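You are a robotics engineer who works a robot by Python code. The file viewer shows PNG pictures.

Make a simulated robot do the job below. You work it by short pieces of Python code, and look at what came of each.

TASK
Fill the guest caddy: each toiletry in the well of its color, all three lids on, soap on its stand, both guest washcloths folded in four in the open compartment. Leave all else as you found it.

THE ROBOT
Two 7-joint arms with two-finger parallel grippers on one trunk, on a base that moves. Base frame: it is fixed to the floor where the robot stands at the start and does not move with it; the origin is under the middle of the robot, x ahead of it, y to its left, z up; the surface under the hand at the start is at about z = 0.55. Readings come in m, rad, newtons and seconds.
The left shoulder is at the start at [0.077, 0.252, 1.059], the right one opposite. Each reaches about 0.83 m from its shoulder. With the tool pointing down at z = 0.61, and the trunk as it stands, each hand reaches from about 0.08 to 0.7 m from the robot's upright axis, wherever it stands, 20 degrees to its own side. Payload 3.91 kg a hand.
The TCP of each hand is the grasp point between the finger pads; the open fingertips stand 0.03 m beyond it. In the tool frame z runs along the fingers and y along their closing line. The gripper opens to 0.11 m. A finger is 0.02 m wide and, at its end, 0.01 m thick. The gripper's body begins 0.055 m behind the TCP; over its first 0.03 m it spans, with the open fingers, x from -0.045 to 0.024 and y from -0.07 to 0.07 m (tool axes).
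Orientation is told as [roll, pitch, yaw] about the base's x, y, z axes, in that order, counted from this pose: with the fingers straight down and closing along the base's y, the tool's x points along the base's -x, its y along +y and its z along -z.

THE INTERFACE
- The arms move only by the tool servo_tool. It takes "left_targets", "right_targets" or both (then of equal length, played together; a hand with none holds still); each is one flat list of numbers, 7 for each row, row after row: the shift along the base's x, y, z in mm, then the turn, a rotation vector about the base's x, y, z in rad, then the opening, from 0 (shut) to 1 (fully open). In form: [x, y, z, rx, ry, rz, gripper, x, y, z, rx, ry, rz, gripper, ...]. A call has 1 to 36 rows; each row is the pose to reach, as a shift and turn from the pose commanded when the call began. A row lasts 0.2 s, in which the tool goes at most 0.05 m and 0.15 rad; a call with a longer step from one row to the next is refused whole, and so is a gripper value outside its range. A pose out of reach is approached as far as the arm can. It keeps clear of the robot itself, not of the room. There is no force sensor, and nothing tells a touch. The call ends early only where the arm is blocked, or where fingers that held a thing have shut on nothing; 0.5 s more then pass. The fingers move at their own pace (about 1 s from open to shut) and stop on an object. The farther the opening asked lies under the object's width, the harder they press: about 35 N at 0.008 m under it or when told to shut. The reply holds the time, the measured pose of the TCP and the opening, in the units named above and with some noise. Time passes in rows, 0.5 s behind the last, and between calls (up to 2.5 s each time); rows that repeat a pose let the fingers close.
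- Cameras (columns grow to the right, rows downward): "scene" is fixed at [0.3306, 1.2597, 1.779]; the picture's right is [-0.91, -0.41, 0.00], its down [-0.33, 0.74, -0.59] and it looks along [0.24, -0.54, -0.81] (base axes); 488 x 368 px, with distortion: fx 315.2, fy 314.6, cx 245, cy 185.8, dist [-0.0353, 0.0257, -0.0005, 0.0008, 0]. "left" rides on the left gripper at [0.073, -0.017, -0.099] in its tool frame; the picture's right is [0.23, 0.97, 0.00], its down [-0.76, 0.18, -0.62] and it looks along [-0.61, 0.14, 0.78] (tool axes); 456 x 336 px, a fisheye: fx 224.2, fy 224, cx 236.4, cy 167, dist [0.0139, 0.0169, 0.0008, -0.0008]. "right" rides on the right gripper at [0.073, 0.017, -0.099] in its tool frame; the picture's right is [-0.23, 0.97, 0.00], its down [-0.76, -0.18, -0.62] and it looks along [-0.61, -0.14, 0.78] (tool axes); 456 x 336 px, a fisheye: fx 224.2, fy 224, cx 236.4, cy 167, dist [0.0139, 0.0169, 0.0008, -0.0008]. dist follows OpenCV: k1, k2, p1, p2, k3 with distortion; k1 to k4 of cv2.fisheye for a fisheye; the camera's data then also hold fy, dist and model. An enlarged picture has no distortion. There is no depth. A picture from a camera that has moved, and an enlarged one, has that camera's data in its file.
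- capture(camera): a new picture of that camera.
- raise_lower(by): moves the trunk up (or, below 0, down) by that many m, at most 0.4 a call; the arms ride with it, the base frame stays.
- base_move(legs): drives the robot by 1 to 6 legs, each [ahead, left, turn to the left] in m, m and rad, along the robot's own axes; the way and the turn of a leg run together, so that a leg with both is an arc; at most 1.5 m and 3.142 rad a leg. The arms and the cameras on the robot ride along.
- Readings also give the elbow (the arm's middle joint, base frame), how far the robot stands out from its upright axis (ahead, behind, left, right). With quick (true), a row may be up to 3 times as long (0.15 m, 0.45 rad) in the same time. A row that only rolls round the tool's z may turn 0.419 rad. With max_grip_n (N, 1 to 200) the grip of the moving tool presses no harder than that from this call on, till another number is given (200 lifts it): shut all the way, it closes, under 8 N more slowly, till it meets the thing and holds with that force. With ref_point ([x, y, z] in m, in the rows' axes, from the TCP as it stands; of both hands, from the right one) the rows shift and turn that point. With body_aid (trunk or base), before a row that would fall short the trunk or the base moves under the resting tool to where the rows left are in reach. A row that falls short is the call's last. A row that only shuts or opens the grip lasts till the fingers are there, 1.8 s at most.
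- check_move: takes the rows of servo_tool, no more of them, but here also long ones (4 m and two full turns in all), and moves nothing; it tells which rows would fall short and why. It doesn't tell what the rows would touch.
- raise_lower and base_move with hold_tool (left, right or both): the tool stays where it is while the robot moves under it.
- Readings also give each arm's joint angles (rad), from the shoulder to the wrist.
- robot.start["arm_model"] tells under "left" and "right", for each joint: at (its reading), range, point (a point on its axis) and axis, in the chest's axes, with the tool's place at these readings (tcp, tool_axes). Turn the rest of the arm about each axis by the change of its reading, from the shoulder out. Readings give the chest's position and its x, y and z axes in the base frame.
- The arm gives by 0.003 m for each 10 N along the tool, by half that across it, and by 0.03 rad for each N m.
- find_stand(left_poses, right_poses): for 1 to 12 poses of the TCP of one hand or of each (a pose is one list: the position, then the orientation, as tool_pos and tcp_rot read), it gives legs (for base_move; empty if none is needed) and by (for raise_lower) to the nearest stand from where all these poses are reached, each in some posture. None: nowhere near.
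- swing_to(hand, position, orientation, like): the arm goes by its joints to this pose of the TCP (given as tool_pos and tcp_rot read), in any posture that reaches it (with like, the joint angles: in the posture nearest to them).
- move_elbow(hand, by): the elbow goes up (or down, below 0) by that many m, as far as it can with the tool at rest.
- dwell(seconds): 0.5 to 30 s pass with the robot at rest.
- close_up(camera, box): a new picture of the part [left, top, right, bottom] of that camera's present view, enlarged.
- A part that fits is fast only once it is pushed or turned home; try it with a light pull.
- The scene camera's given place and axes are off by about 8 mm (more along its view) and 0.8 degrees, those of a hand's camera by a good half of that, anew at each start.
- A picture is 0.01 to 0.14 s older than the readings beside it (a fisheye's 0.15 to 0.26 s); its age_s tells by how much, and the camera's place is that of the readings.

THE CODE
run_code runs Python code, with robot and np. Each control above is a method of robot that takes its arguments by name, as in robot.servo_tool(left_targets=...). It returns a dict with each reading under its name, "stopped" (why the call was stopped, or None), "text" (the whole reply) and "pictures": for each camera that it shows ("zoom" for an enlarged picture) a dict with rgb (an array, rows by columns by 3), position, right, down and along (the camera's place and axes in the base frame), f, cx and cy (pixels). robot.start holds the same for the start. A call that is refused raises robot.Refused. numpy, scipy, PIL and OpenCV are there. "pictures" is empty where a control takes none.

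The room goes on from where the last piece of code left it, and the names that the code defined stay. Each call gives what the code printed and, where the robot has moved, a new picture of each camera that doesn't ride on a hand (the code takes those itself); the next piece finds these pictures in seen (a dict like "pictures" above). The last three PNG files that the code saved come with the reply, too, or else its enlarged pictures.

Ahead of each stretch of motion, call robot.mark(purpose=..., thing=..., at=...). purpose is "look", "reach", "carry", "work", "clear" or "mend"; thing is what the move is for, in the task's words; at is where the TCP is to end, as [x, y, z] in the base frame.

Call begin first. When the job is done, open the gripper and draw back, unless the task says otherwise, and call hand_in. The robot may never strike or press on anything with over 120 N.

Request:
begin()

```text
The code runs in /workdir/runs/start0.
clock: 0.0
left_tool_pos: [0.3676, 0.3939, 1.1205]
left_tcp_rot: [0.002, -0.004, -0.007]
left_gripper_width: 0.1099
left_joint angles: [0.618, 2.136, 0.387, 1.953, 2.262, -1.71, 0.525]
left_elbow: [0.0952, 0.527, 1.2482]
right_tool_pos: [0.428, 0.0798, 1.0452]
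right_tcp_rot: [0.0, 0.002, -0.002]
right_gripper_width: 0.1099
right_joint angles: [2.499, -0.003, -1.45, 1.477, -1.216, 1.716, -1.611]
right_elbow: [0.387, -0.221, 1.1799]
trunk travel left (down, up): [-0.322, 0.193]
robot x, y, heading: [-0.0008, -0.0003, -0.0]
stands out: [0.48, 0.31, 0.6, 0.31]
chest position: [0.0607, 0.0001, 1.0699]
chest axes: [[0.844, 0.0, -0.5364], [0.0, 1.0, 0.0], [0.5364, 0.0, 0.844]]
at 0 s; pictures: scene
```

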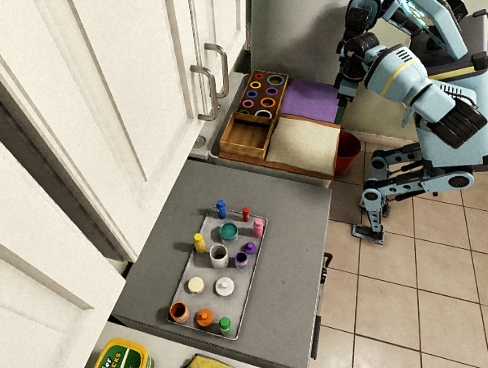

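```python
import cv2, json
from PIL import Image
print(robot.start.keys())
print(robot.start['arm_model'])
def save(p,name,scale=1):
    im=Image.fromarray(p['rgb'])
    if scale!=1: im=im.resize((int(im.width*scale),int(im.height*scale)),Image.LANCZOS)
    im.save(name)
z1=robot.close_up(camera='scene',box=[205,55,355,185])
z2=robot.close_up(camera='scene',box=[150,190,290,350])
print(z1['text'])
print({k:v for k,v in z1['pictures']['zoom'].items() if k!='rgb'}, z1['pictures']['zoom']['rgb'].shape)
save(z1['pictures']['zoom'],'z1.png');save(z2['pictures']['zoom'],'z2.png')
s0=robot.capture(camera='scene')['pictures']['scene']
save(s0,'s0.png',2.5)
```

```text
dict_keys(['stopped', 'text', 'clock', 'left_tool_pos', 'left_tcp_rot', 'left_gripper_width', 'left_joint angles', 'left_elbow', 'right_tool_pos', 'right_tcp_rot', 'right_gripper_width', 'right_joint angles', 'right_elbow', 'trunk travel left (down, up)', 'robot x, y, heading', 'stands out', 'chest position', 'chest axes', 'pictures', 'arm_model'])
{'left': {'at': [0.61872, 2.13611, 0.38781, 1.95267, 2.2623, -1.71007, 0.52482], 'range': [[-1.15192, 2.96706], [-0.40143, 2.56563], [-2.56563, 2.56563], [0.03491, 2.51327], [-2.86234, 2.86234], [-2.00713, 2.00713], [-3.00197, 3.00197]], 'point': [[0.02, 0.182, 0.0], [0.02, 0.252, 0.0], [-0.011, 0.3363, 0.0436], [-0.0663, 0.527, 0.1691], [-0.0053, 0.4988, 0.2469], [0.1292, 0.3938, 0.3674], [0.1589, 0.3938, 0.3211]], 'axis': [[0.0, -1.0, 0.0], [0.8147, 0.0, 0.5799], [0.3106, -0.8445, -0.4364], [0.7614, 0.4959, -0.4176], [-0.6438, 0.5026, -0.577], [-0.4268, -0.8617, -0.2745], [-0.5396, -0.0009, 0.8419]], 'slides': [False, False, False, False, False, False, False], 'tcp': [0.2317, 0.394, 0.2075], 'tool_axes': [[-0.8419, 0.0075, -0.5395], [0.0058, 1.0, 0.0048], [0.5396, 0.0009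, -0.8419]]}, 'right': {'at': [2.49914, -0.00349, -1.4495, 1.47655, -1.2158, 1.71636, -1.61111], 'range': [[-1.15192, 2.96706], [-0.40143, 2.56563], [-2.56563, 2.56563], [0.03491, 2.51327], [-2.86234, 2.86234], [-2.00713, 2.00713], [-3.00197, 3.00197]], 'point': [[0.02, -0.182, 0.0], [0.02, -0.252, 0.0], [0.0798, -0.2517, 0.0799], [0.2164, -0.2211, 0.2685], [0.2305, -0.1266, 0.3065], [0.2217, 0.0799, 0.3367], [0.2511, 0.0799, 0.2902]], 'axis': [[0.0, -1.0, 0.0], [0.8006, 0.0, -0.5992], [0.5992, 0.0035, 0.8006], [-0.7945, -0.121, 0.5951], [-0.0421, 0.9886, 0.1448], [-0.8442, 0.0423, -0.5344], [0.5349, -0.0003, -0.8449]], 'slides': [False, False, False, False, False, False, False], 'tcp': [0.3233, 0.0799, 0.1762], 'tool_axes': [[-0.8449, 0.0019, -0.5349], [0.0018, 1.0, 0.0008], [0.5349, -0.0003, -0.8449]]}}
2.84 times; it has an f, cx and cy of its own
{'position': array([0.3306, 1.2597, 1.779 ]), 'right': array([-0.9136, -0.4067,  0.    ]), 'down': array([-0.3283,  0.7375, -0.5901]), 'along': array([ 0.24  , -0.5391, -0.8073]), 'f': 895.3, 'cx': 143.9, 'cy': 374.7, 'age_s': 0.085} (372, 488, 3)
at 0 s; pictures: z1.png, z2.png, s0.png
```

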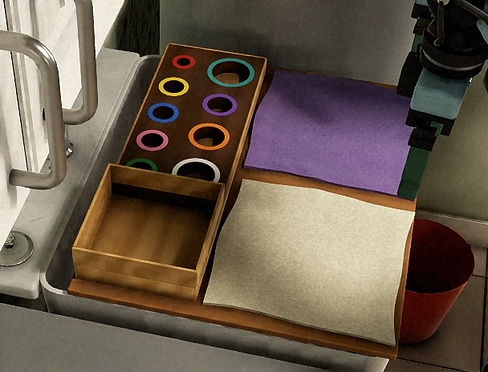

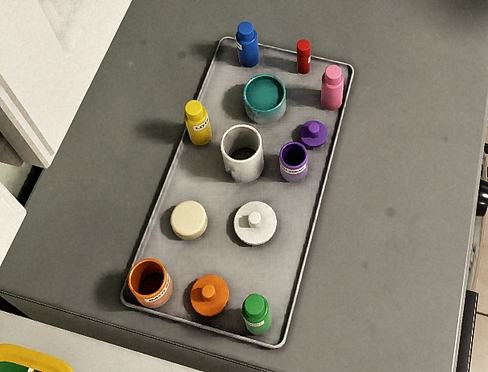

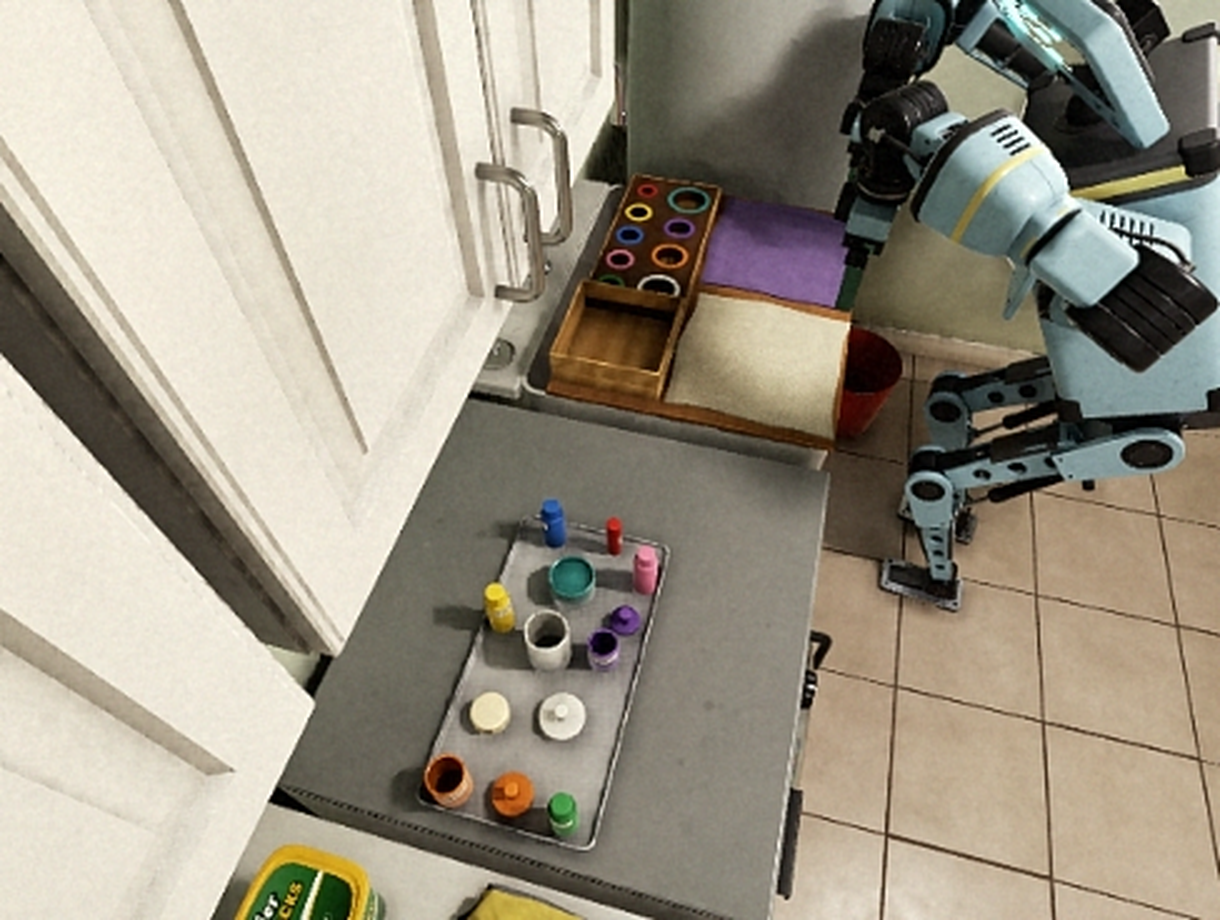

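```python
L0=robot.capture(camera='left')['pictures']['left']
R0=robot.capture(camera='right')['pictures']['right']
for p in (L0,R0,s0): print({k:v for k,v in p.items() if k!='rgb'})
save(L0,'L0.png',2.5);save(R0,'R0.png',2.5)
```

```text
{'position': array([0.2946, 0.3769, 1.2192]), 'right': array([-0.2196,  0.9756,  0.0014]), 'down': array([0.7607, 0.1703, 0.6264]), 'along': array([ 0.6109,  0.1386, -0.7796]), 'f': 224.2, 'cx': 236.4, 'cy': 167.0, 'fy': 224.0, 'dist': array([ 0.0139,  0.0169,  0.0008, -0.0008]), 'model': 'fisheye', 'age_s': 0.205}
{'position': array([0.3542, 0.0965, 1.1438]), 'right': array([2.293e-01, 9.733e-01, 7.000e-04]), 'down': array([ 0.7624, -0.1801,  0.6214]), 'along': array([ 0.6051, -0.1419, -0.7834]), 'f': 224.2, 'cx': 236.4, 'cy': 167.0, 'fy': 224.0, 'dist': array([ 0.0139,  0.0169,  0.0008, -0.0008]), 'model': 'fisheye', 'age_s': 0.176}
{'position': array([0.3306, 1.2597, 1.779 ]), 'right': array([-0.9136, -0.4067,  0.    ]), 'down': array([-0.3283,  0.7375, -0.5901]), 'along': array([ 0.24  , -0.5391, -0.8073]), 'f': 315.2, 'cx': 245.0, 'cy': 185.8, 'fy': 314.6, 'dist': array([-0.0353,  0.0257, -0.0005,  0.0008,  0.    ]), 'model': 'radial', 'age_s': 0.085}
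at 0 s; pictures: L0.png, R0.png
```

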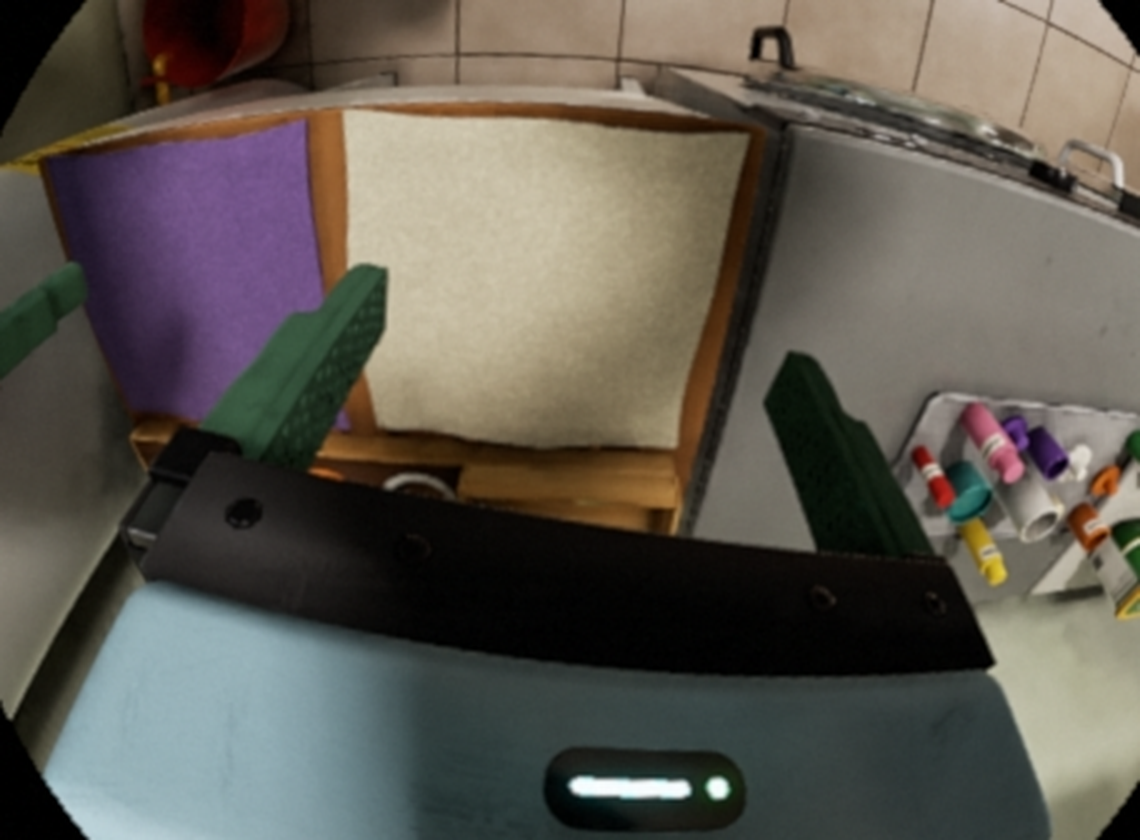

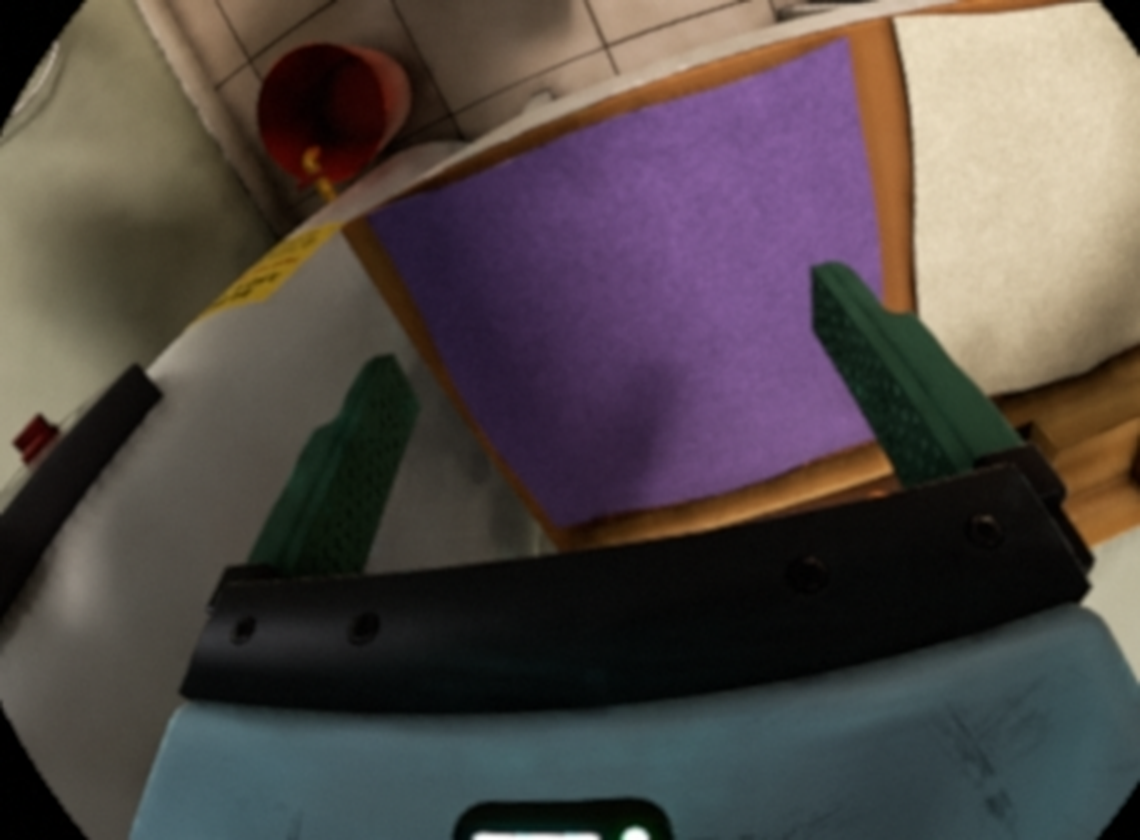

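```python
from scipy.spatial.transform import Rotation as Rot
from scipy.optimize import least_squares
np.set_printoptions(precision=4,suppress=True,linewidth=150)
def Rcam(p):
    R=np.stack([p['right'],p['down'],p['along']],1).astype(float)
    u,s,vt=np.linalg.svd(R); return u@vt
def Kof(p): return np.array([[p['f'],0,p['cx']],[0,p.get('fy',p['f']),p['cy']],[0,0,1.]])
def norm_pts(p,uv):
    uv=np.array(uv,float).reshape(-1,1,2)
    m=p.get('model')
    if m=='fisheye':
        x=(uv[:,0,0]-p['cx'])/p['f']; y=(uv[:,0,1]-p['cy'])/p['fy']
        td=np.hypot(x,y); t=td.copy(); k=p['dist']
        for i in range(20):
            f=t*(1+k[0]*t**2+k[1]*t**4+k[2]*t**6+k[3]*t**8)-td
            df=1+3*k[0]*t**2+5*k[1]*t**4+7*k[2]*t**6+9*k[3]*t**8
            t-=f/df
        s=np.sin(t)/np.maximum(td,1e-9)
        return np.stack([x*s,y*s,np.cos(t)],1)
    if m=='radial':
        n=cv2.undistortPoints(uv,Kof(p),np.array(p['dist']))[:,0]
    else:
        n=np.stack([(uv[:,0,0]-p['cx'])/p['f'],(uv[:,0,1]-p['cy'])/p.get('fy',p['f'])],1)
    d=np.c_[n,np.ones(len(n))]; return d/np.linalg.norm(d,axis=1,keepdims=True)
def ray(p,uv):
    return np.array(p['position'],float),(Rcam(p)@norm_pts(p,uv).T).T
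def onz(p,uv,z):
    o,d=ray(p,uv); t=(z-o[2])/d[:,2]; r=o+d*t[:,None]
    return r[0] if np.ndim(uv)==1 else r
def proj(p,X):
    X1=np.array(X,float).reshape(-1,3)
    c=(X1-p['position'])@Rcam(p); m=p.get('model')
    if m=='fisheye':
        r=np.hypot(c[:,0],c[:,1]); t=np.arctan2(r,c[:,2]); k=p['dist']
        td=t*(1+k[0]*t**2+k[1]*t**4+k[2]*t**6+k[3]*t**8)
        uv=np.stack([p['cx']+p['f']*td*c[:,0]/np.maximum(r,1e-9),p['cy']+p['fy']*td*c[:,1]/np.maximum(r,1e-9)],1)
    elif m=='radial':
        uv=cv2.projectPoints(c,np.zeros(3),np.zeros(3),Kof(p),np.array(p['dist']))[0][:,0]
    else:
        uv=np.stack([p['cx']+p['f']*c[:,0]/c[:,2],p['cy']+p.get('fy',p['f'])*c[:,1]/c[:,2]],1)
    return uv[0] if np.ndim(X)==1 else uv
def tri(*obs):
    A=np.zeros((3,3));b=np.zeros(3);rs=[]
    for p,uv in obs:
        o,d=ray(p,uv);d=d[0];M=np.eye(3)-np.outer(d,d);A+=M;b+=M@o;rs.append((o,M))
    X=np.linalg.solve(A,b)
    return X,[round(float(np.linalg.norm(M@(X-o))),4) for o,M in rs]
Z1=z1['pictures']['zoom'];Z2=z2['pictures']['zoom']
a=lambda x,y:(x/2.5-0.3,y/2.5-0.3)
print('cream near-left',tri((Z1,(394,344)),(L0,a(748,134))))
print('cream near-right',tri((Z1,(415,211)),(L0,a(344,111)),(R0,a(893,18))))
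print('cream far-left',tri((Z1,(203,302)),(L0,a(677,446))))
print('cream far-right',tri((Z1,(243,179)),(L0,a(378,428))))
print('purple far-right',tri((Z1,(275,70)),(R0,a(556,526))))
print('purple far-left',tri((Z1,(244,166)),(L0,a(350,431))))
print('purple near-left',tri((L0,a(305,121)),(R0,a(848,38))))
print('purple near-right',tri((L0,a(48,158)),(R0,a(369,215))))
print('pink top',tri((Z2,(333,70)),(L0,a(1013,470))))
print('red top',tri((Z2,(304,43)),(L0,a(945,499))))
print('yellow top',tri((Z2,(194,105)),(L0,a(996,577))))
print('tray corner',tri((Z2,(351,66)),(L0,a(936,396))))
```

```text
cream near-left (array([0.3269, 0.4817, 0.876 ]), [0.0009, 0.0009])
cream near-right (array([0.3609, 0.2372, 0.8803]), [0.0012, 0.0015, 0.001])
cream far-left (array([0.5771, 0.5137, 0.8746]), [0.0008, 0.0008])
cream far-right (array([0.6117, 0.2665, 0.8761]), [0.0009, 0.0009])
purple far-right (array([ 0.6533, -0.001 ,  0.8776]), [0.0015, 0.0015])
purple far-left (array([0.6194, 0.2414, 0.8781]), [0.0005, 0.0005])
purple near-left (array([0.3694, 0.2122, 0.88  ]), [0.0008, 0.0008])
purple near-right (array([ 0.4038, -0.032 ,  0.8769]), [0.0021, 0.0021])
pink top (array([0.4915, 0.7997, 0.9356]), [0.0014, 0.0014])
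red top (array([0.5491, 0.7666, 0.9191]), [0.0022, 0.0022])
yellow top (array([0.6376, 0.9195, 0.9348]), [0.0029, 0.0029])
tray corner (array([0.4837, 0.7408, 0.8579]), [0.0003, 0.0003])
at 0 s; pictures: none, as the robot has not moved
```

```python
def zoom(cam,box,name=None,scale=2):
    p=robot.close_up(camera=cam,box=list(box))['pictures']['zoom']
    if name: save(p,name,scale)
    return p
def zavg(cam,box,name=None,scale=2,n=4):
    ps=[zoom(cam,box) for i in range(n)]
    p=dict(ps[0]); p['rgb']=np.mean([q['rgb'].astype(float) for q in ps],0).round().astype(np.uint8)
    if name: save(p,name,scale)
    return p
Za=zavg('scene',[225,65,305,125],'a.png')
Zb=zavg('scene',[188,195,272,275],'b.png')
Zc=zavg('scene',[163,268,245,342],'c.png')
for p in (Za,Zb,Zc): print(p['rgb'].shape,p['f'])
```

```text
(372, 488, 3) 1914.2
(372, 488, 3) 1456.4
(372, 488, 3) 1554.5
at 0 s; pictures: a.png, b.png, c.png
```

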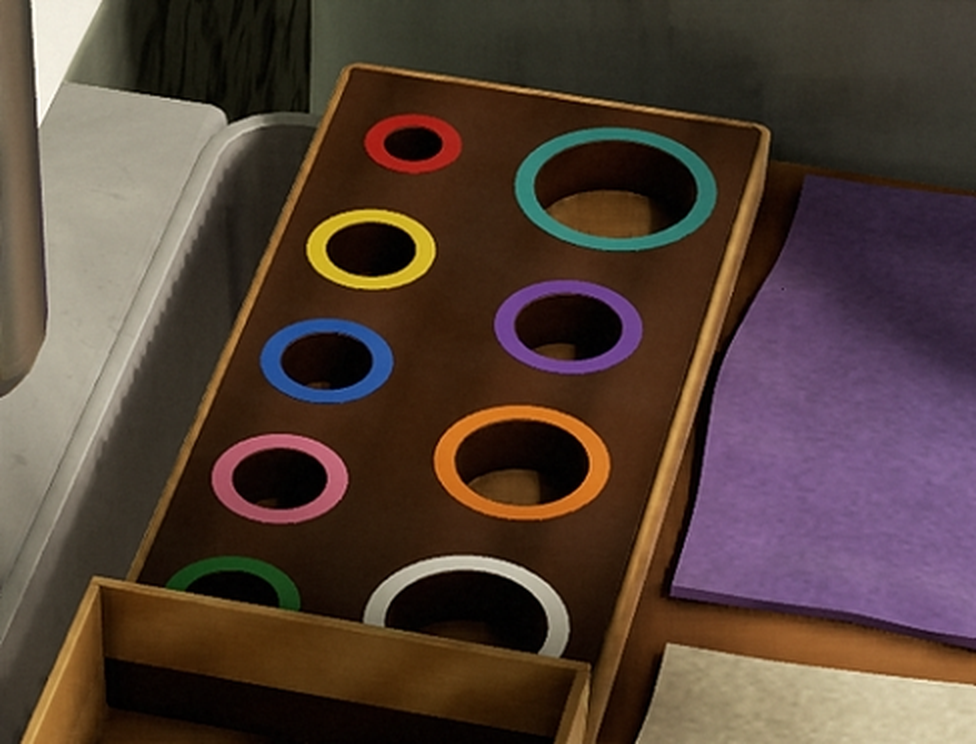

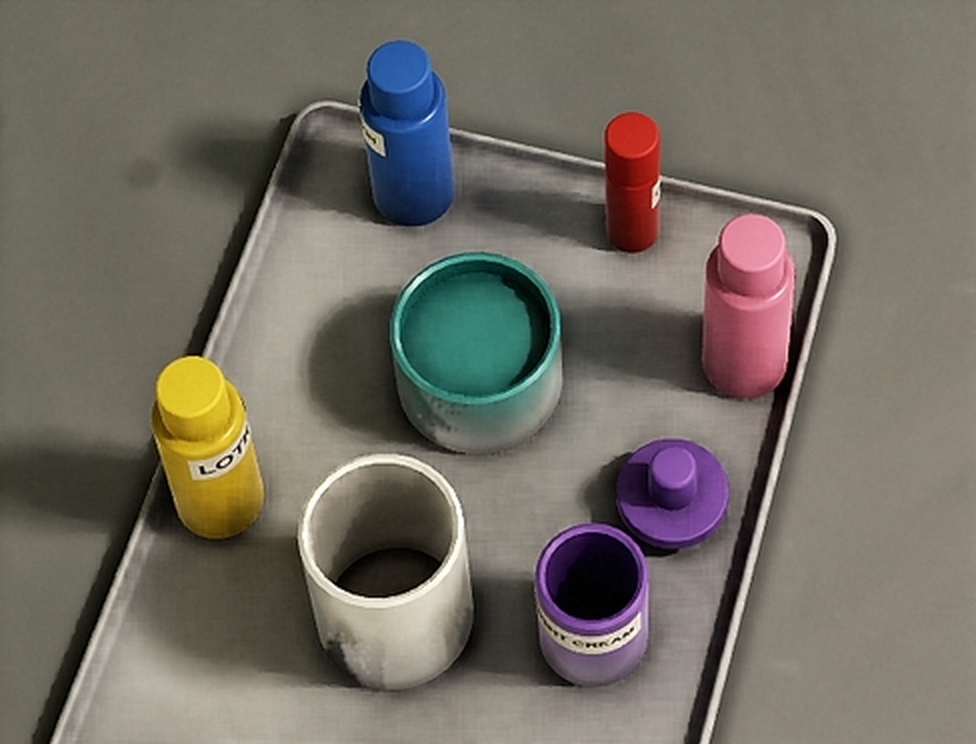

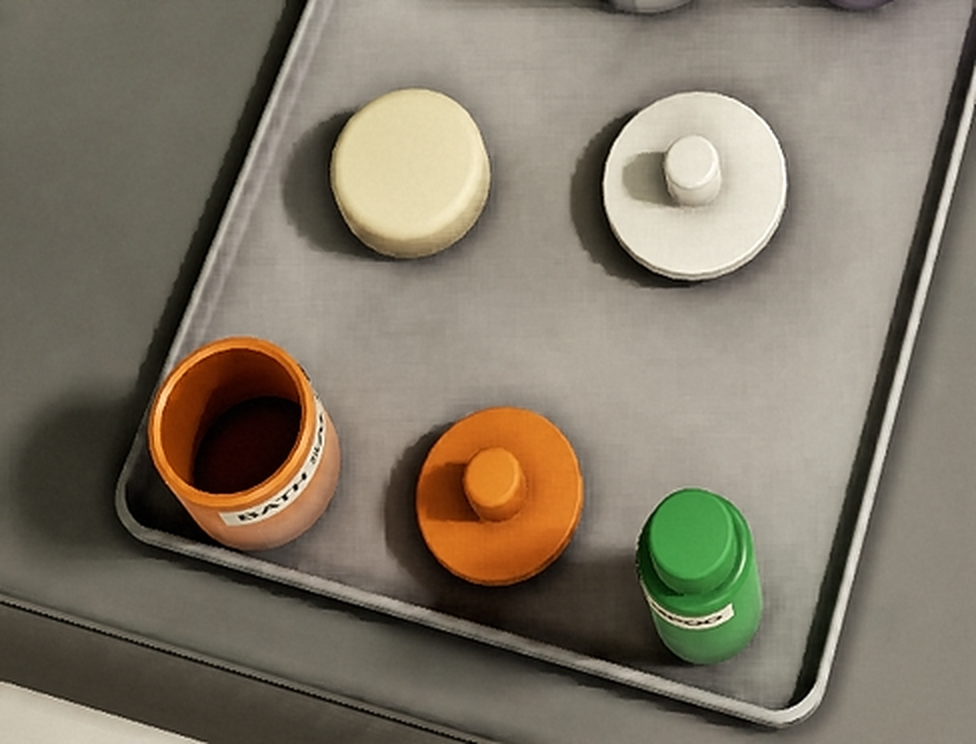

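```python
Zd=zavg('scene',[212,105,292,170],'a.png')
Ze=zavg('right',[70,75,150,140],'b.png')
Zf=zavg('left',[345,140,456,255],'c.png')
```

```text
at 0 s; pictures: a.png, b.png, c.png
```

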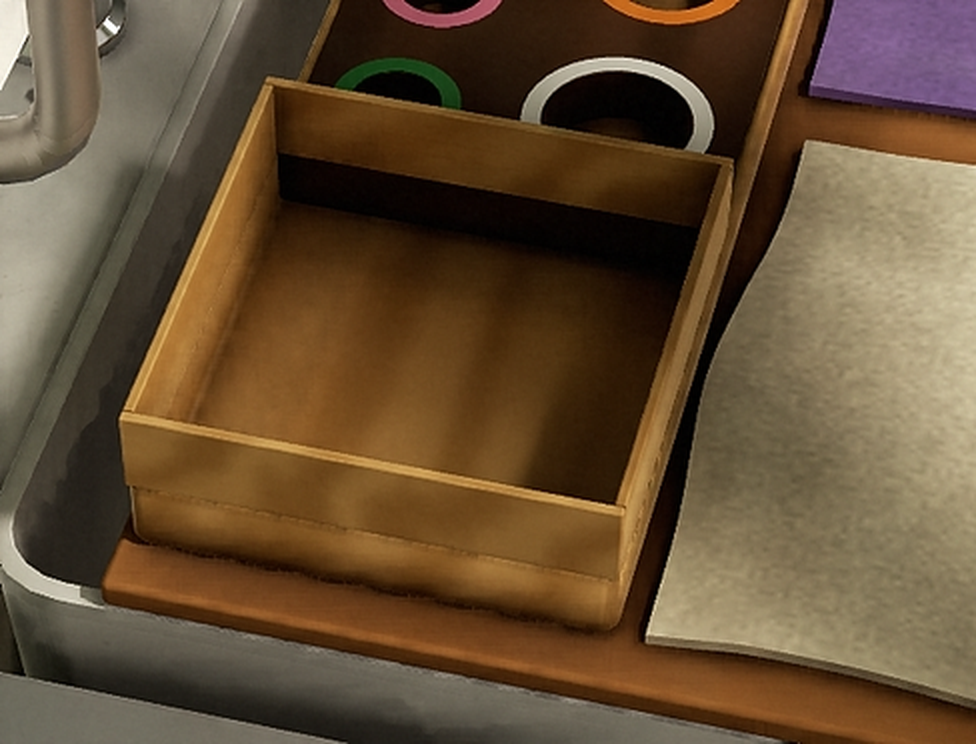

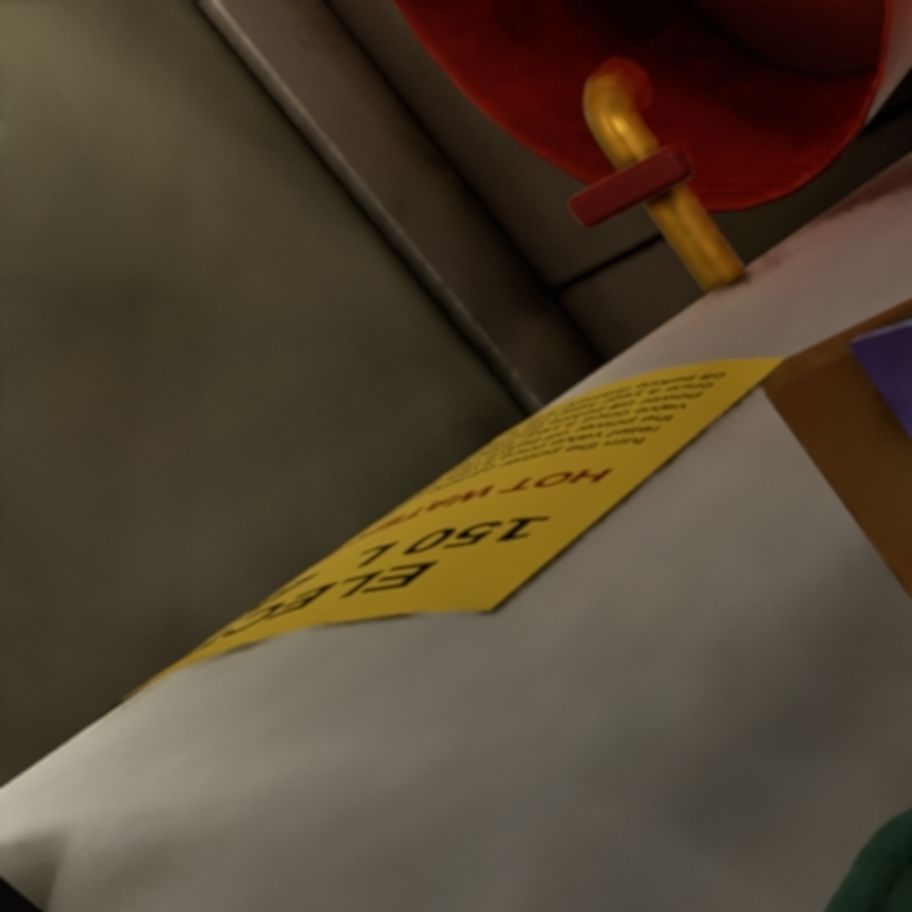

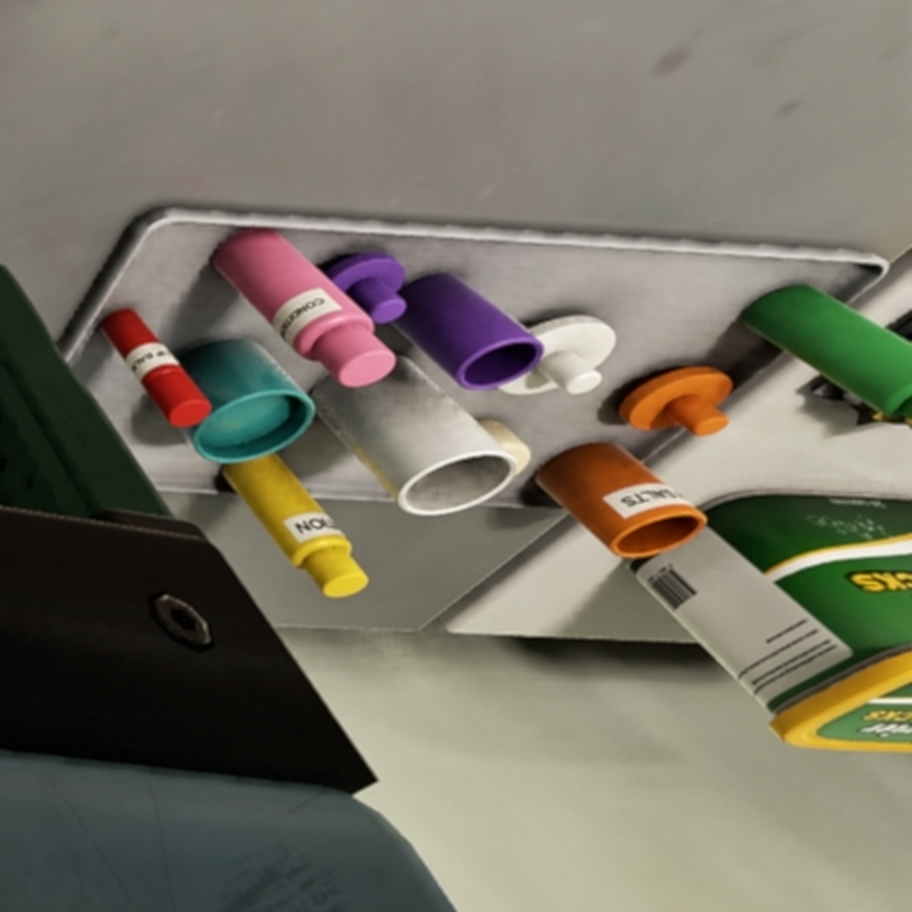

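```python
b=lambda x,y:(x/2-0.25,y/2-0.25)
print(Zf['rgb'].shape,{k:v for k,v in Zf.items() if k!='rgb'})
T={}
for n,(P,u,v) in dict(
 red=(Zb,(632,135),(189,411)), pink=(Zb,(752,242),(367,367)), yellow=(Zb,(190,384),(346,584)),
 teal=(Zb,(476,328),(254,425)), wjar=(Zb,(383,531),(459,482)), pjar=(Zb,(591,576),(499,364)),
 plid=(Zb,(673,466),(390,311)), wlid=(Zc,(692,161),(584,381)), olid=(Zc,(492,476),(711,424)), ojar=(Zc,(231,419),(658,534))).items():
    X,r=tri((P,b(*u)),(Zf,b(*v))); T[n]=X; print(n,X,r)
print('tray corners',tri((Zb,b(826,220)),(Zf,b(160,213))),tri((Zc,b(808,715)),(Zf,b(884,263))))
print('comp top near-left',tri((Zd,b(624,507)),(L0,a(680,508))), 'near-right',tri((Zd,b(733,160)),(L0,a(460,497))))
for z in (0.93,0.94,0.95):
    print(z,[onz(Zd,b(*u),z) for u in [(624,507),(733,160),(267,77),(120,417)]])
print('bottom',onz(Zd,b(615,628),0.874),onz(Zd,b(135,538),0.874))
print('board',onz(Zd,b(104,590),0.874),onz(Z1,(396,349),0.874))
```

```text
(456, 456, 3) {'position': array([0.2946, 0.3769, 1.2192]), 'right': array([-0.2196,  0.9756,  0.0014]), 'down': array([0.7607, 0.1703, 0.6264]), 'along': array([ 0.6109,  0.1386, -0.7796]), 'f': 460.4, 'cx': -242.6, 'cy': 128.0, 'age_s': 0.205}
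red [0.5492 0.7695 0.9187] [0.0027, 0.0027]
pink [0.4916 0.802  0.9372] [0.0028, 0.0028]
yellow [0.6367 0.9228 0.9373] [0.0034, 0.0034]
teal [0.574  0.8463 0.8914] [0.0033, 0.0033]
wjar [0.5621 0.9371 0.9218] [0.004, 0.004]
pjar [0.4996 0.9167 0.9018] [0.004, 0.004]
plid [0.4934 0.8631 0.8838] [0.0033, 0.0033]
wlid [0.513  1.0047 0.8823] [0.0041, 0.0041]
olid [0.5252 1.1051 0.882 ] [0.0046, 0.0046]
ojar [0.5924 1.1242 0.9039] [0.005, 0.005]
tray corners (array([0.4828, 0.7407, 0.8579]), [0.0001, 0.0001]) (array([0.4243, 1.1206, 0.8573]), [0.0058, 0.0058])
comp top near-left (array([0.5885, 0.5137, 0.9324]), [0.0018, 0.0018]) near-right (array([0.6143, 0.3478, 0.9325]), [0.0014, 0.0014])
0.93 [array([0.5876, 0.5132, 0.93  ]), array([0.614 , 0.3467, 0.93  ]), array([0.7801, 0.3734, 0.93  ]), array([0.7528, 0.5432, 0.93  ])]
0.94 [array([0.5845, 0.522 , 0.94  ]), array([0.6107, 0.3574, 0.94  ]), array([0.7748, 0.3839, 0.94  ]), array([0.7478, 0.5517, 0.94  ])]
0.95 [array([0.5815, 0.5308, 0.95  ]), array([0.6074, 0.3682, 0.95  ]), array([0.7695, 0.3943, 0.95  ]), array([0.7429, 0.5601, 0.95  ])]
bottom [0.5869 0.5157 0.874 ] [0.7505 0.5445 0.874 ]
board [0.7495 0.5697 0.874 ] [0.3216 0.487  0.874 ]
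at 0 s; pictures: none, as the robot has not moved
```

```python
TH=np.radians(9.5); U=np.array([np.cos(TH),np.sin(TH),0]); V=np.array([-np.sin(TH),np.cos(TH),0]); EZ=np.array([0,0,1.])
uv=lambda X:np.array([np.dot(X,U),np.dot(X,V),X[2]])
print('washer corners',[uv(onz(s0,a(*p),0.85)) for p in [(828,474),(470,397),(275,790),(780,905)]])
print('washer back edge L',uv(onz(Zf,b(430,628),0.85)),uv(onz(Zf,b(445,631),0.86)))
print('tub back',uv(onz(Za,b(65,82),0.87)),uv(onz(Za,b(225,108),0.87)))
for z in (1.2,1.3,1.35,1.4,1.45,1.5):
    print(z,[uv(onz(s0,a(*p),z)) for p in [(340,652),(512,305),(612,115),(313,708),(500,292),(535,292)]])
print('heater sil', [uv(onz(s0,a(*p),z)) for p,z in [((630,170),0.8),((630,0),1.2),((857,300),0.5)]])
Zg=zavg('scene',[170,0,290,150],'a.png')
Zh=zavg('scene',[0,150,200,368],'b.png')
Zi=zavg('scene',[320,0,488,260],'c.png')
```

```text
washer corners [array([0.3983, 0.4677, 0.85  ]), array([0.9537, 0.4584, 0.85  ]), array([0.9604, 1.0676, 0.85  ]), array([0.3931, 1.0385, 0.85  ])]
washer back edge L [0.9741 1.0573 0.85  ] [0.9608 1.0515 0.86  ]
tub back [ 0.9442 -0.1112  0.87  ] [ 0.8776 -0.1103  0.87  ]
1.2 [array([0.801 , 1.0065, 1.2   ]), array([0.7984, 0.5989, 1.2   ]), array([0.7897, 0.2061, 1.2   ]), array([0.8009, 1.0524, 1.2   ]), array([0.8178, 0.5825, 1.2   ]), array([0.7808, 0.5731, 1.2   ])]
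1.3 [array([0.7549, 1.0378, 1.3   ]), array([0.7527, 0.7006, 1.3   ]), array([0.7456, 0.3757, 1.3   ]), array([0.7548, 1.0758, 1.3   ]), array([0.7688, 0.6871, 1.3   ]), array([0.7382, 0.6793, 1.3   ])]
1.35 [array([0.7318, 1.0535, 1.35  ]), array([0.7299, 0.7515, 1.35  ]), array([0.7235, 0.4605, 1.35  ]), array([0.7318, 1.0875, 1.35  ]), array([0.7443, 0.7394, 1.35  ]), array([0.7169, 0.7324, 1.35  ])]
1.4 [array([0.7088, 1.0691, 1.4   ]), array([0.7071, 0.8024, 1.4   ]), array([0.7014, 0.5452, 1.4   ]), array([0.7087, 1.0992, 1.4   ]), array([0.7198, 0.7916, 1.4   ]), array([0.6956, 0.7855, 1.4   ])]
1.45 [array([0.6857, 1.0848, 1.45  ]), array([0.6842, 0.8532, 1.45  ]), array([0.6793, 0.63  , 1.45  ]), array([0.6857, 1.1109, 1.45  ]), array([0.6952, 0.8439, 1.45  ]), array([0.6743, 0.8385, 1.45  ])]
1.5 [array([0.6627, 1.1005, 1.5   ]), array([0.6614, 0.9041, 1.5   ]), array([0.6572, 0.7148, 1.5   ]), array([0.6626, 1.1226, 1.5   ]), array([0.6707, 0.8962, 1.5   ]), array([0.6529, 0.8916, 1.5   ])]
heater sil [array([ 0.8743, -0.2703,  0.8   ]), array([ 0.8491, -0.1385,  1.2   ]), array([ 0.3277, -0.3363,  0.5   ])]
at 0 s; pictures: a.png, b.png, c.png
```

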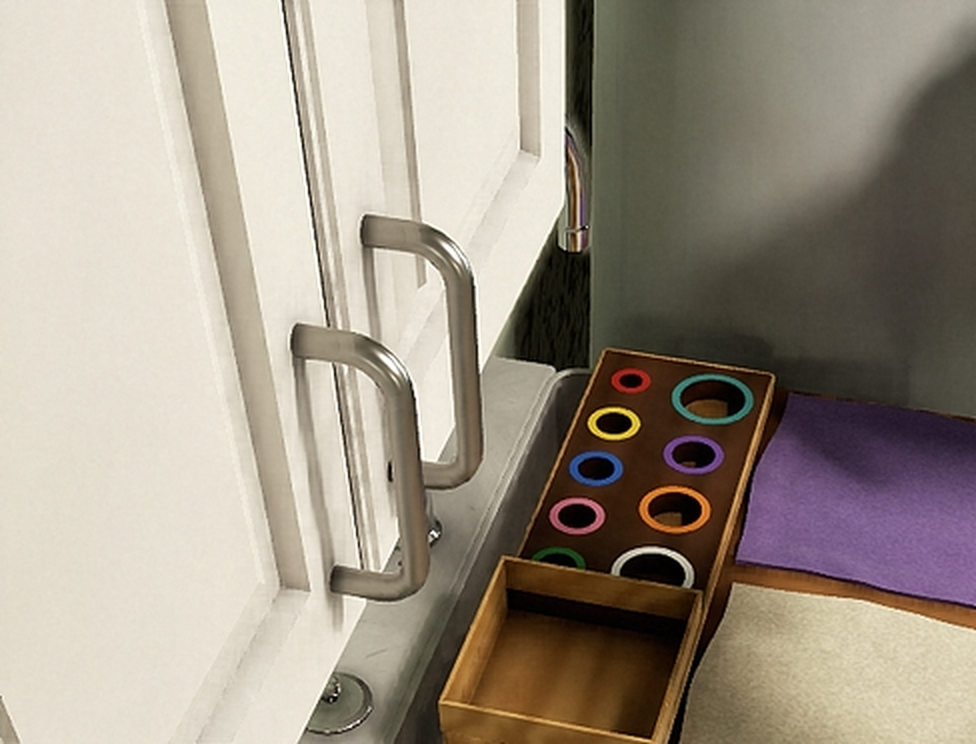

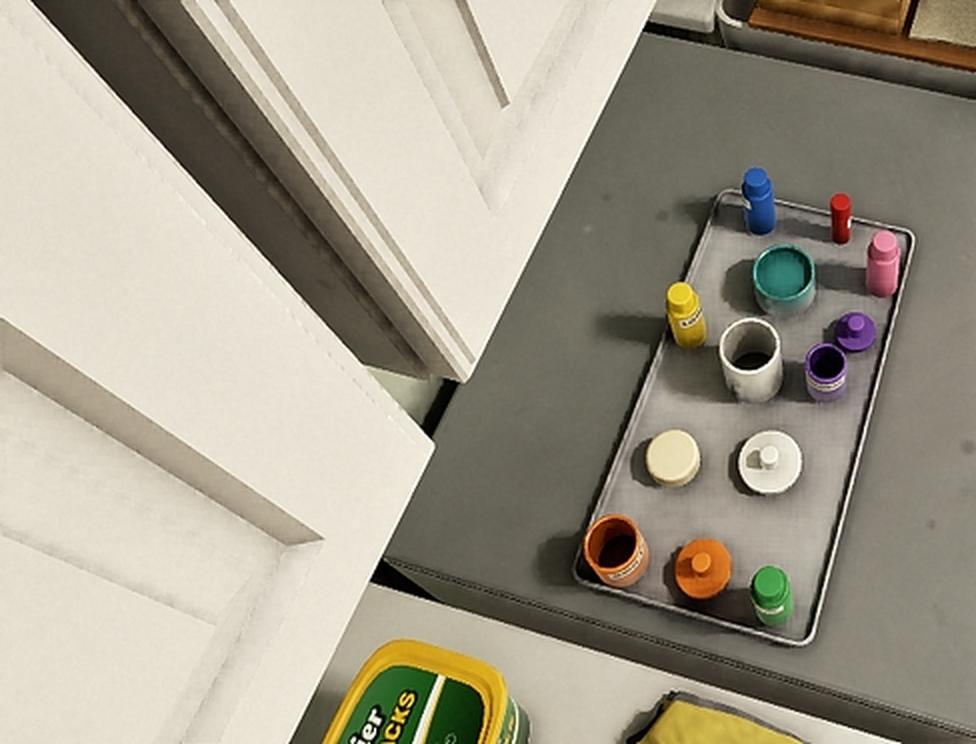

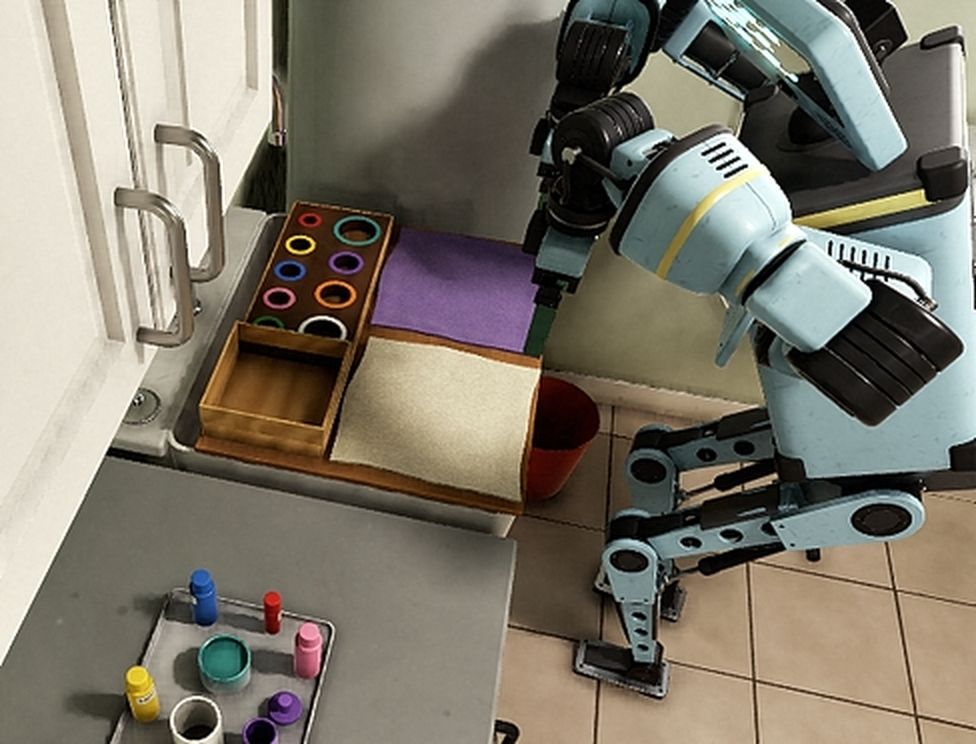

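```python
Zj=zavg('scene',[195,85,235,125],'a.png')
Zk=zavg('scene',[230,10,270,65],'b.png')
print('plug',uv(onz(Zg,b(338,703),0.87)),'base',uv(onz(Zg,b(415,535),0.87)))
for z in (1.0,1.05,1.1,1.15,1.2): print(z,uv(onz(Zg,b(574,248),z)),uv(onz(Zg,b(568,120),z+0.1)))
Wpx=dict(red=(413,144),yellow=(371,249),blue=(326,361),pink=(279,478),teal=(615,188),purple=(568,327),orange=(522,462),white=(466,622),green=(232,602))
for n,p in Wpx.items(): X=onz(Za,b(*p),0.903); print(n,X,uv(X))
for p in [(347,66),(768,128)]: print(uv(onz(Za,b(*p),0.903)))
for n in T: print(n,uv(T[n]))
print([uv(onz(Zd,b(*u),0.932)) for u in [(624,507),(733,160),(267,77),(120,417)]])
```

```text
plug [0.9325 0.3777 0.87  ] base [0.935  0.1646 0.87  ]
1.0 [ 0.8582 -0.1061  1.    ] [ 0.872  -0.1365  1.1   ]
1.05 [ 0.8374 -0.023   1.05  ] [ 0.8471 -0.0389  1.15  ]
1.1 [0.8166 0.06   1.1   ] [0.8222 0.0586 1.2   ]
1.15 [0.7958 0.1431 1.15  ] [0.7973 0.1561 1.25  ]
1.2 [0.775  0.2261 1.2   ] [0.7724 0.2536 1.3   ]
red [0.7889 0.0724 0.903 ] [ 0.79   -0.0588  0.903 ]
yellow [0.7783 0.1385 0.903 ] [0.7905 0.0082 0.903 ]
blue [0.7677 0.2054 0.903 ] [0.7911 0.0759 0.903 ]
pink [0.7572 0.2715 0.903 ] [0.7916 0.1428 0.903 ]
teal [0.7089 0.0669 0.903 ] [ 0.7102 -0.051   0.903 ]
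purple [0.695  0.1518 0.903 ] [0.7105 0.035  0.903 ]
orange [0.6825 0.2288 0.903 ] [0.7109 0.1131 0.903 ]
white [0.6692 0.3143 0.903 ] [0.7119 0.1995 0.903 ]
green [0.7458 0.3373 0.903 ] [0.7913 0.2096 0.903 ]
[ 0.8262 -0.1015  0.903 ]
[ 0.6609 -0.1027  0.903 ]
red [0.6687 0.6683 0.9187]
pink [0.6172 0.7099 0.9372]
yellow [0.7803 0.8051 0.9373]
teal [0.7058 0.74   0.8914]
wjar [0.709  0.8315 0.9218]
pjar [0.644  0.8216 0.9018]
plid [0.6291 0.7698 0.8838]
wlid [0.6718 0.9062 0.8823]
olid [0.7004 1.0033 0.882 ]
ojar [0.7698 1.0111 0.9039]
[array([0.6639, 0.411 , 0.932 ]), array([0.6625, 0.2428, 0.932 ]), array([0.8303, 0.2418, 0.932 ]), array([0.8314, 0.4134, 0.932 ])]
at 0 s; pictures: a.png, b.png
```

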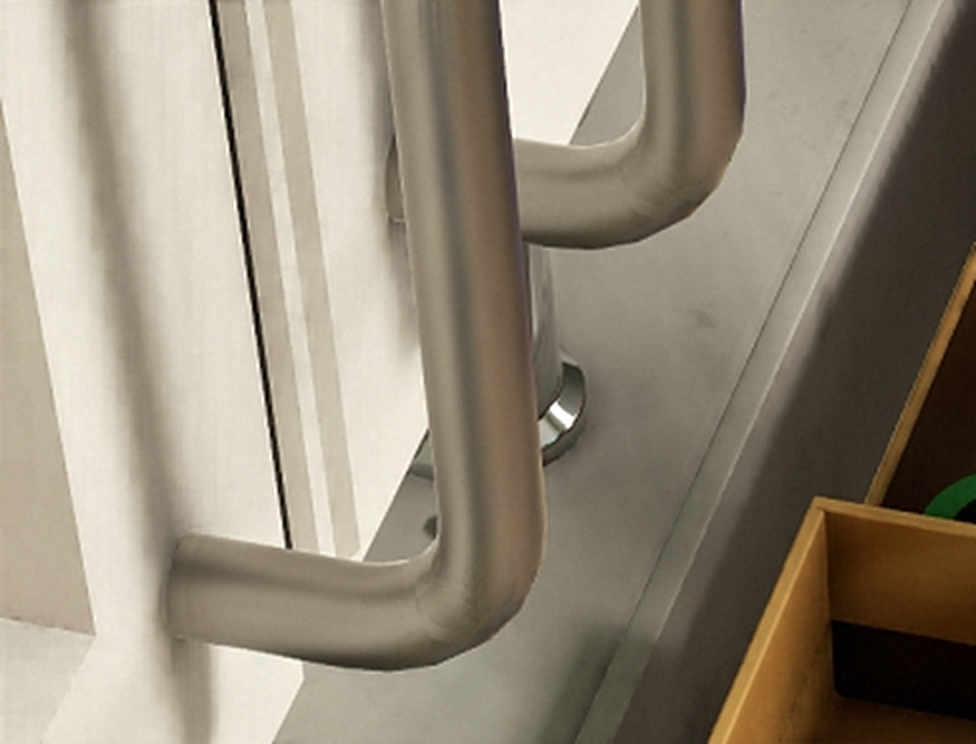

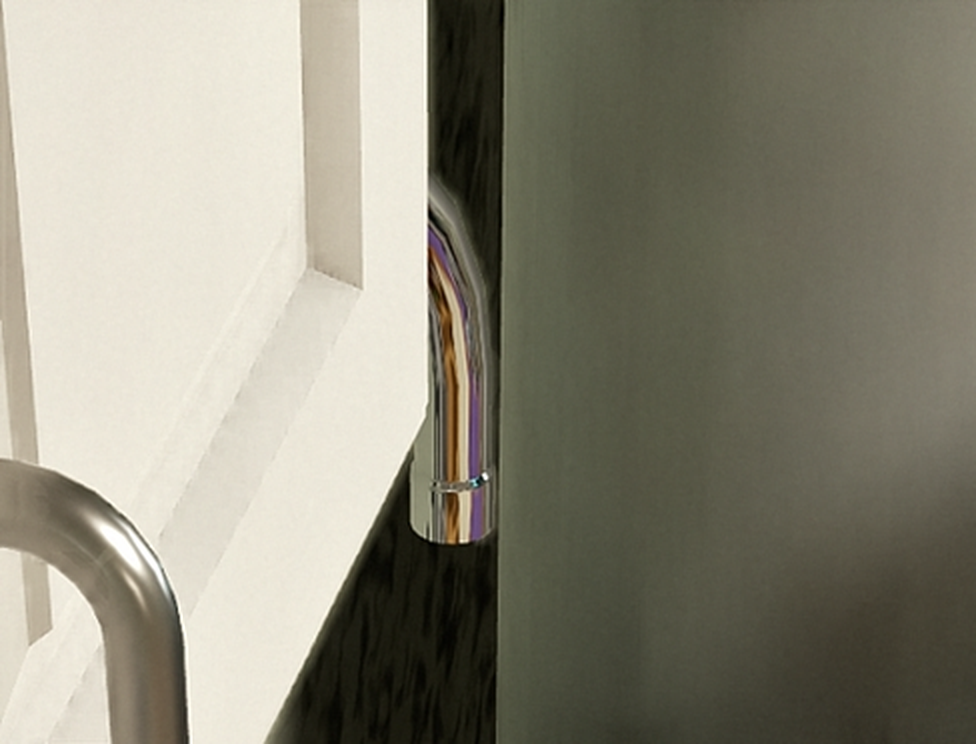

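```python
def ony(p,uvp,y):
    o,d=ray(p,uvp); t=(y-o[1])/d[0,1]; return o+d[0]*t
print('foot',onz(Zi,b(575,660),0.0),onz(Zi,b(668,695),0.0),onz(Zi,b(583,641),0.0))
for y in (0.12,0.16,0.2): print(y,'knee front',ony(Zi,b(603,555),y),'hip',ony(Zi,b(885,518),y),'belly',ony(Zi,b(770,460),y))
print('handle',tri((s0,a(828,640)),(L0,a(785,32))), )
Zl=zavg('scene',[315,0,395,135],'a.png')
Zm=zavg('scene',[300,130,488,368],'b.png')
Zn=zavg('left',[230,0,456,110],'c.png')
```

```text
foot [0.0944 0.119  0.    ] [-0.1098  0.1217 -0.    ] [0.0886 0.0635 0.    ]
0.12 knee front [0.1466 0.12   0.3831] hip [-0.1958  0.12    0.6842] belly [-0.0067  0.12    0.7312]
0.16 knee front [0.153  0.16   0.4321] hip [-0.1773  0.16    0.7226] belly [0.0051 0.16   0.768 ]
0.2 knee front [0.1595 0.2    0.4811] hip [-0.1588  0.2     0.7611] belly [0.017  0.2    0.8048]
handle (array([0.2207, 0.5999, 0.5034]), [0.0029, 0.0029])
at 0 s; pictures: a.png, b.png, c.png
```

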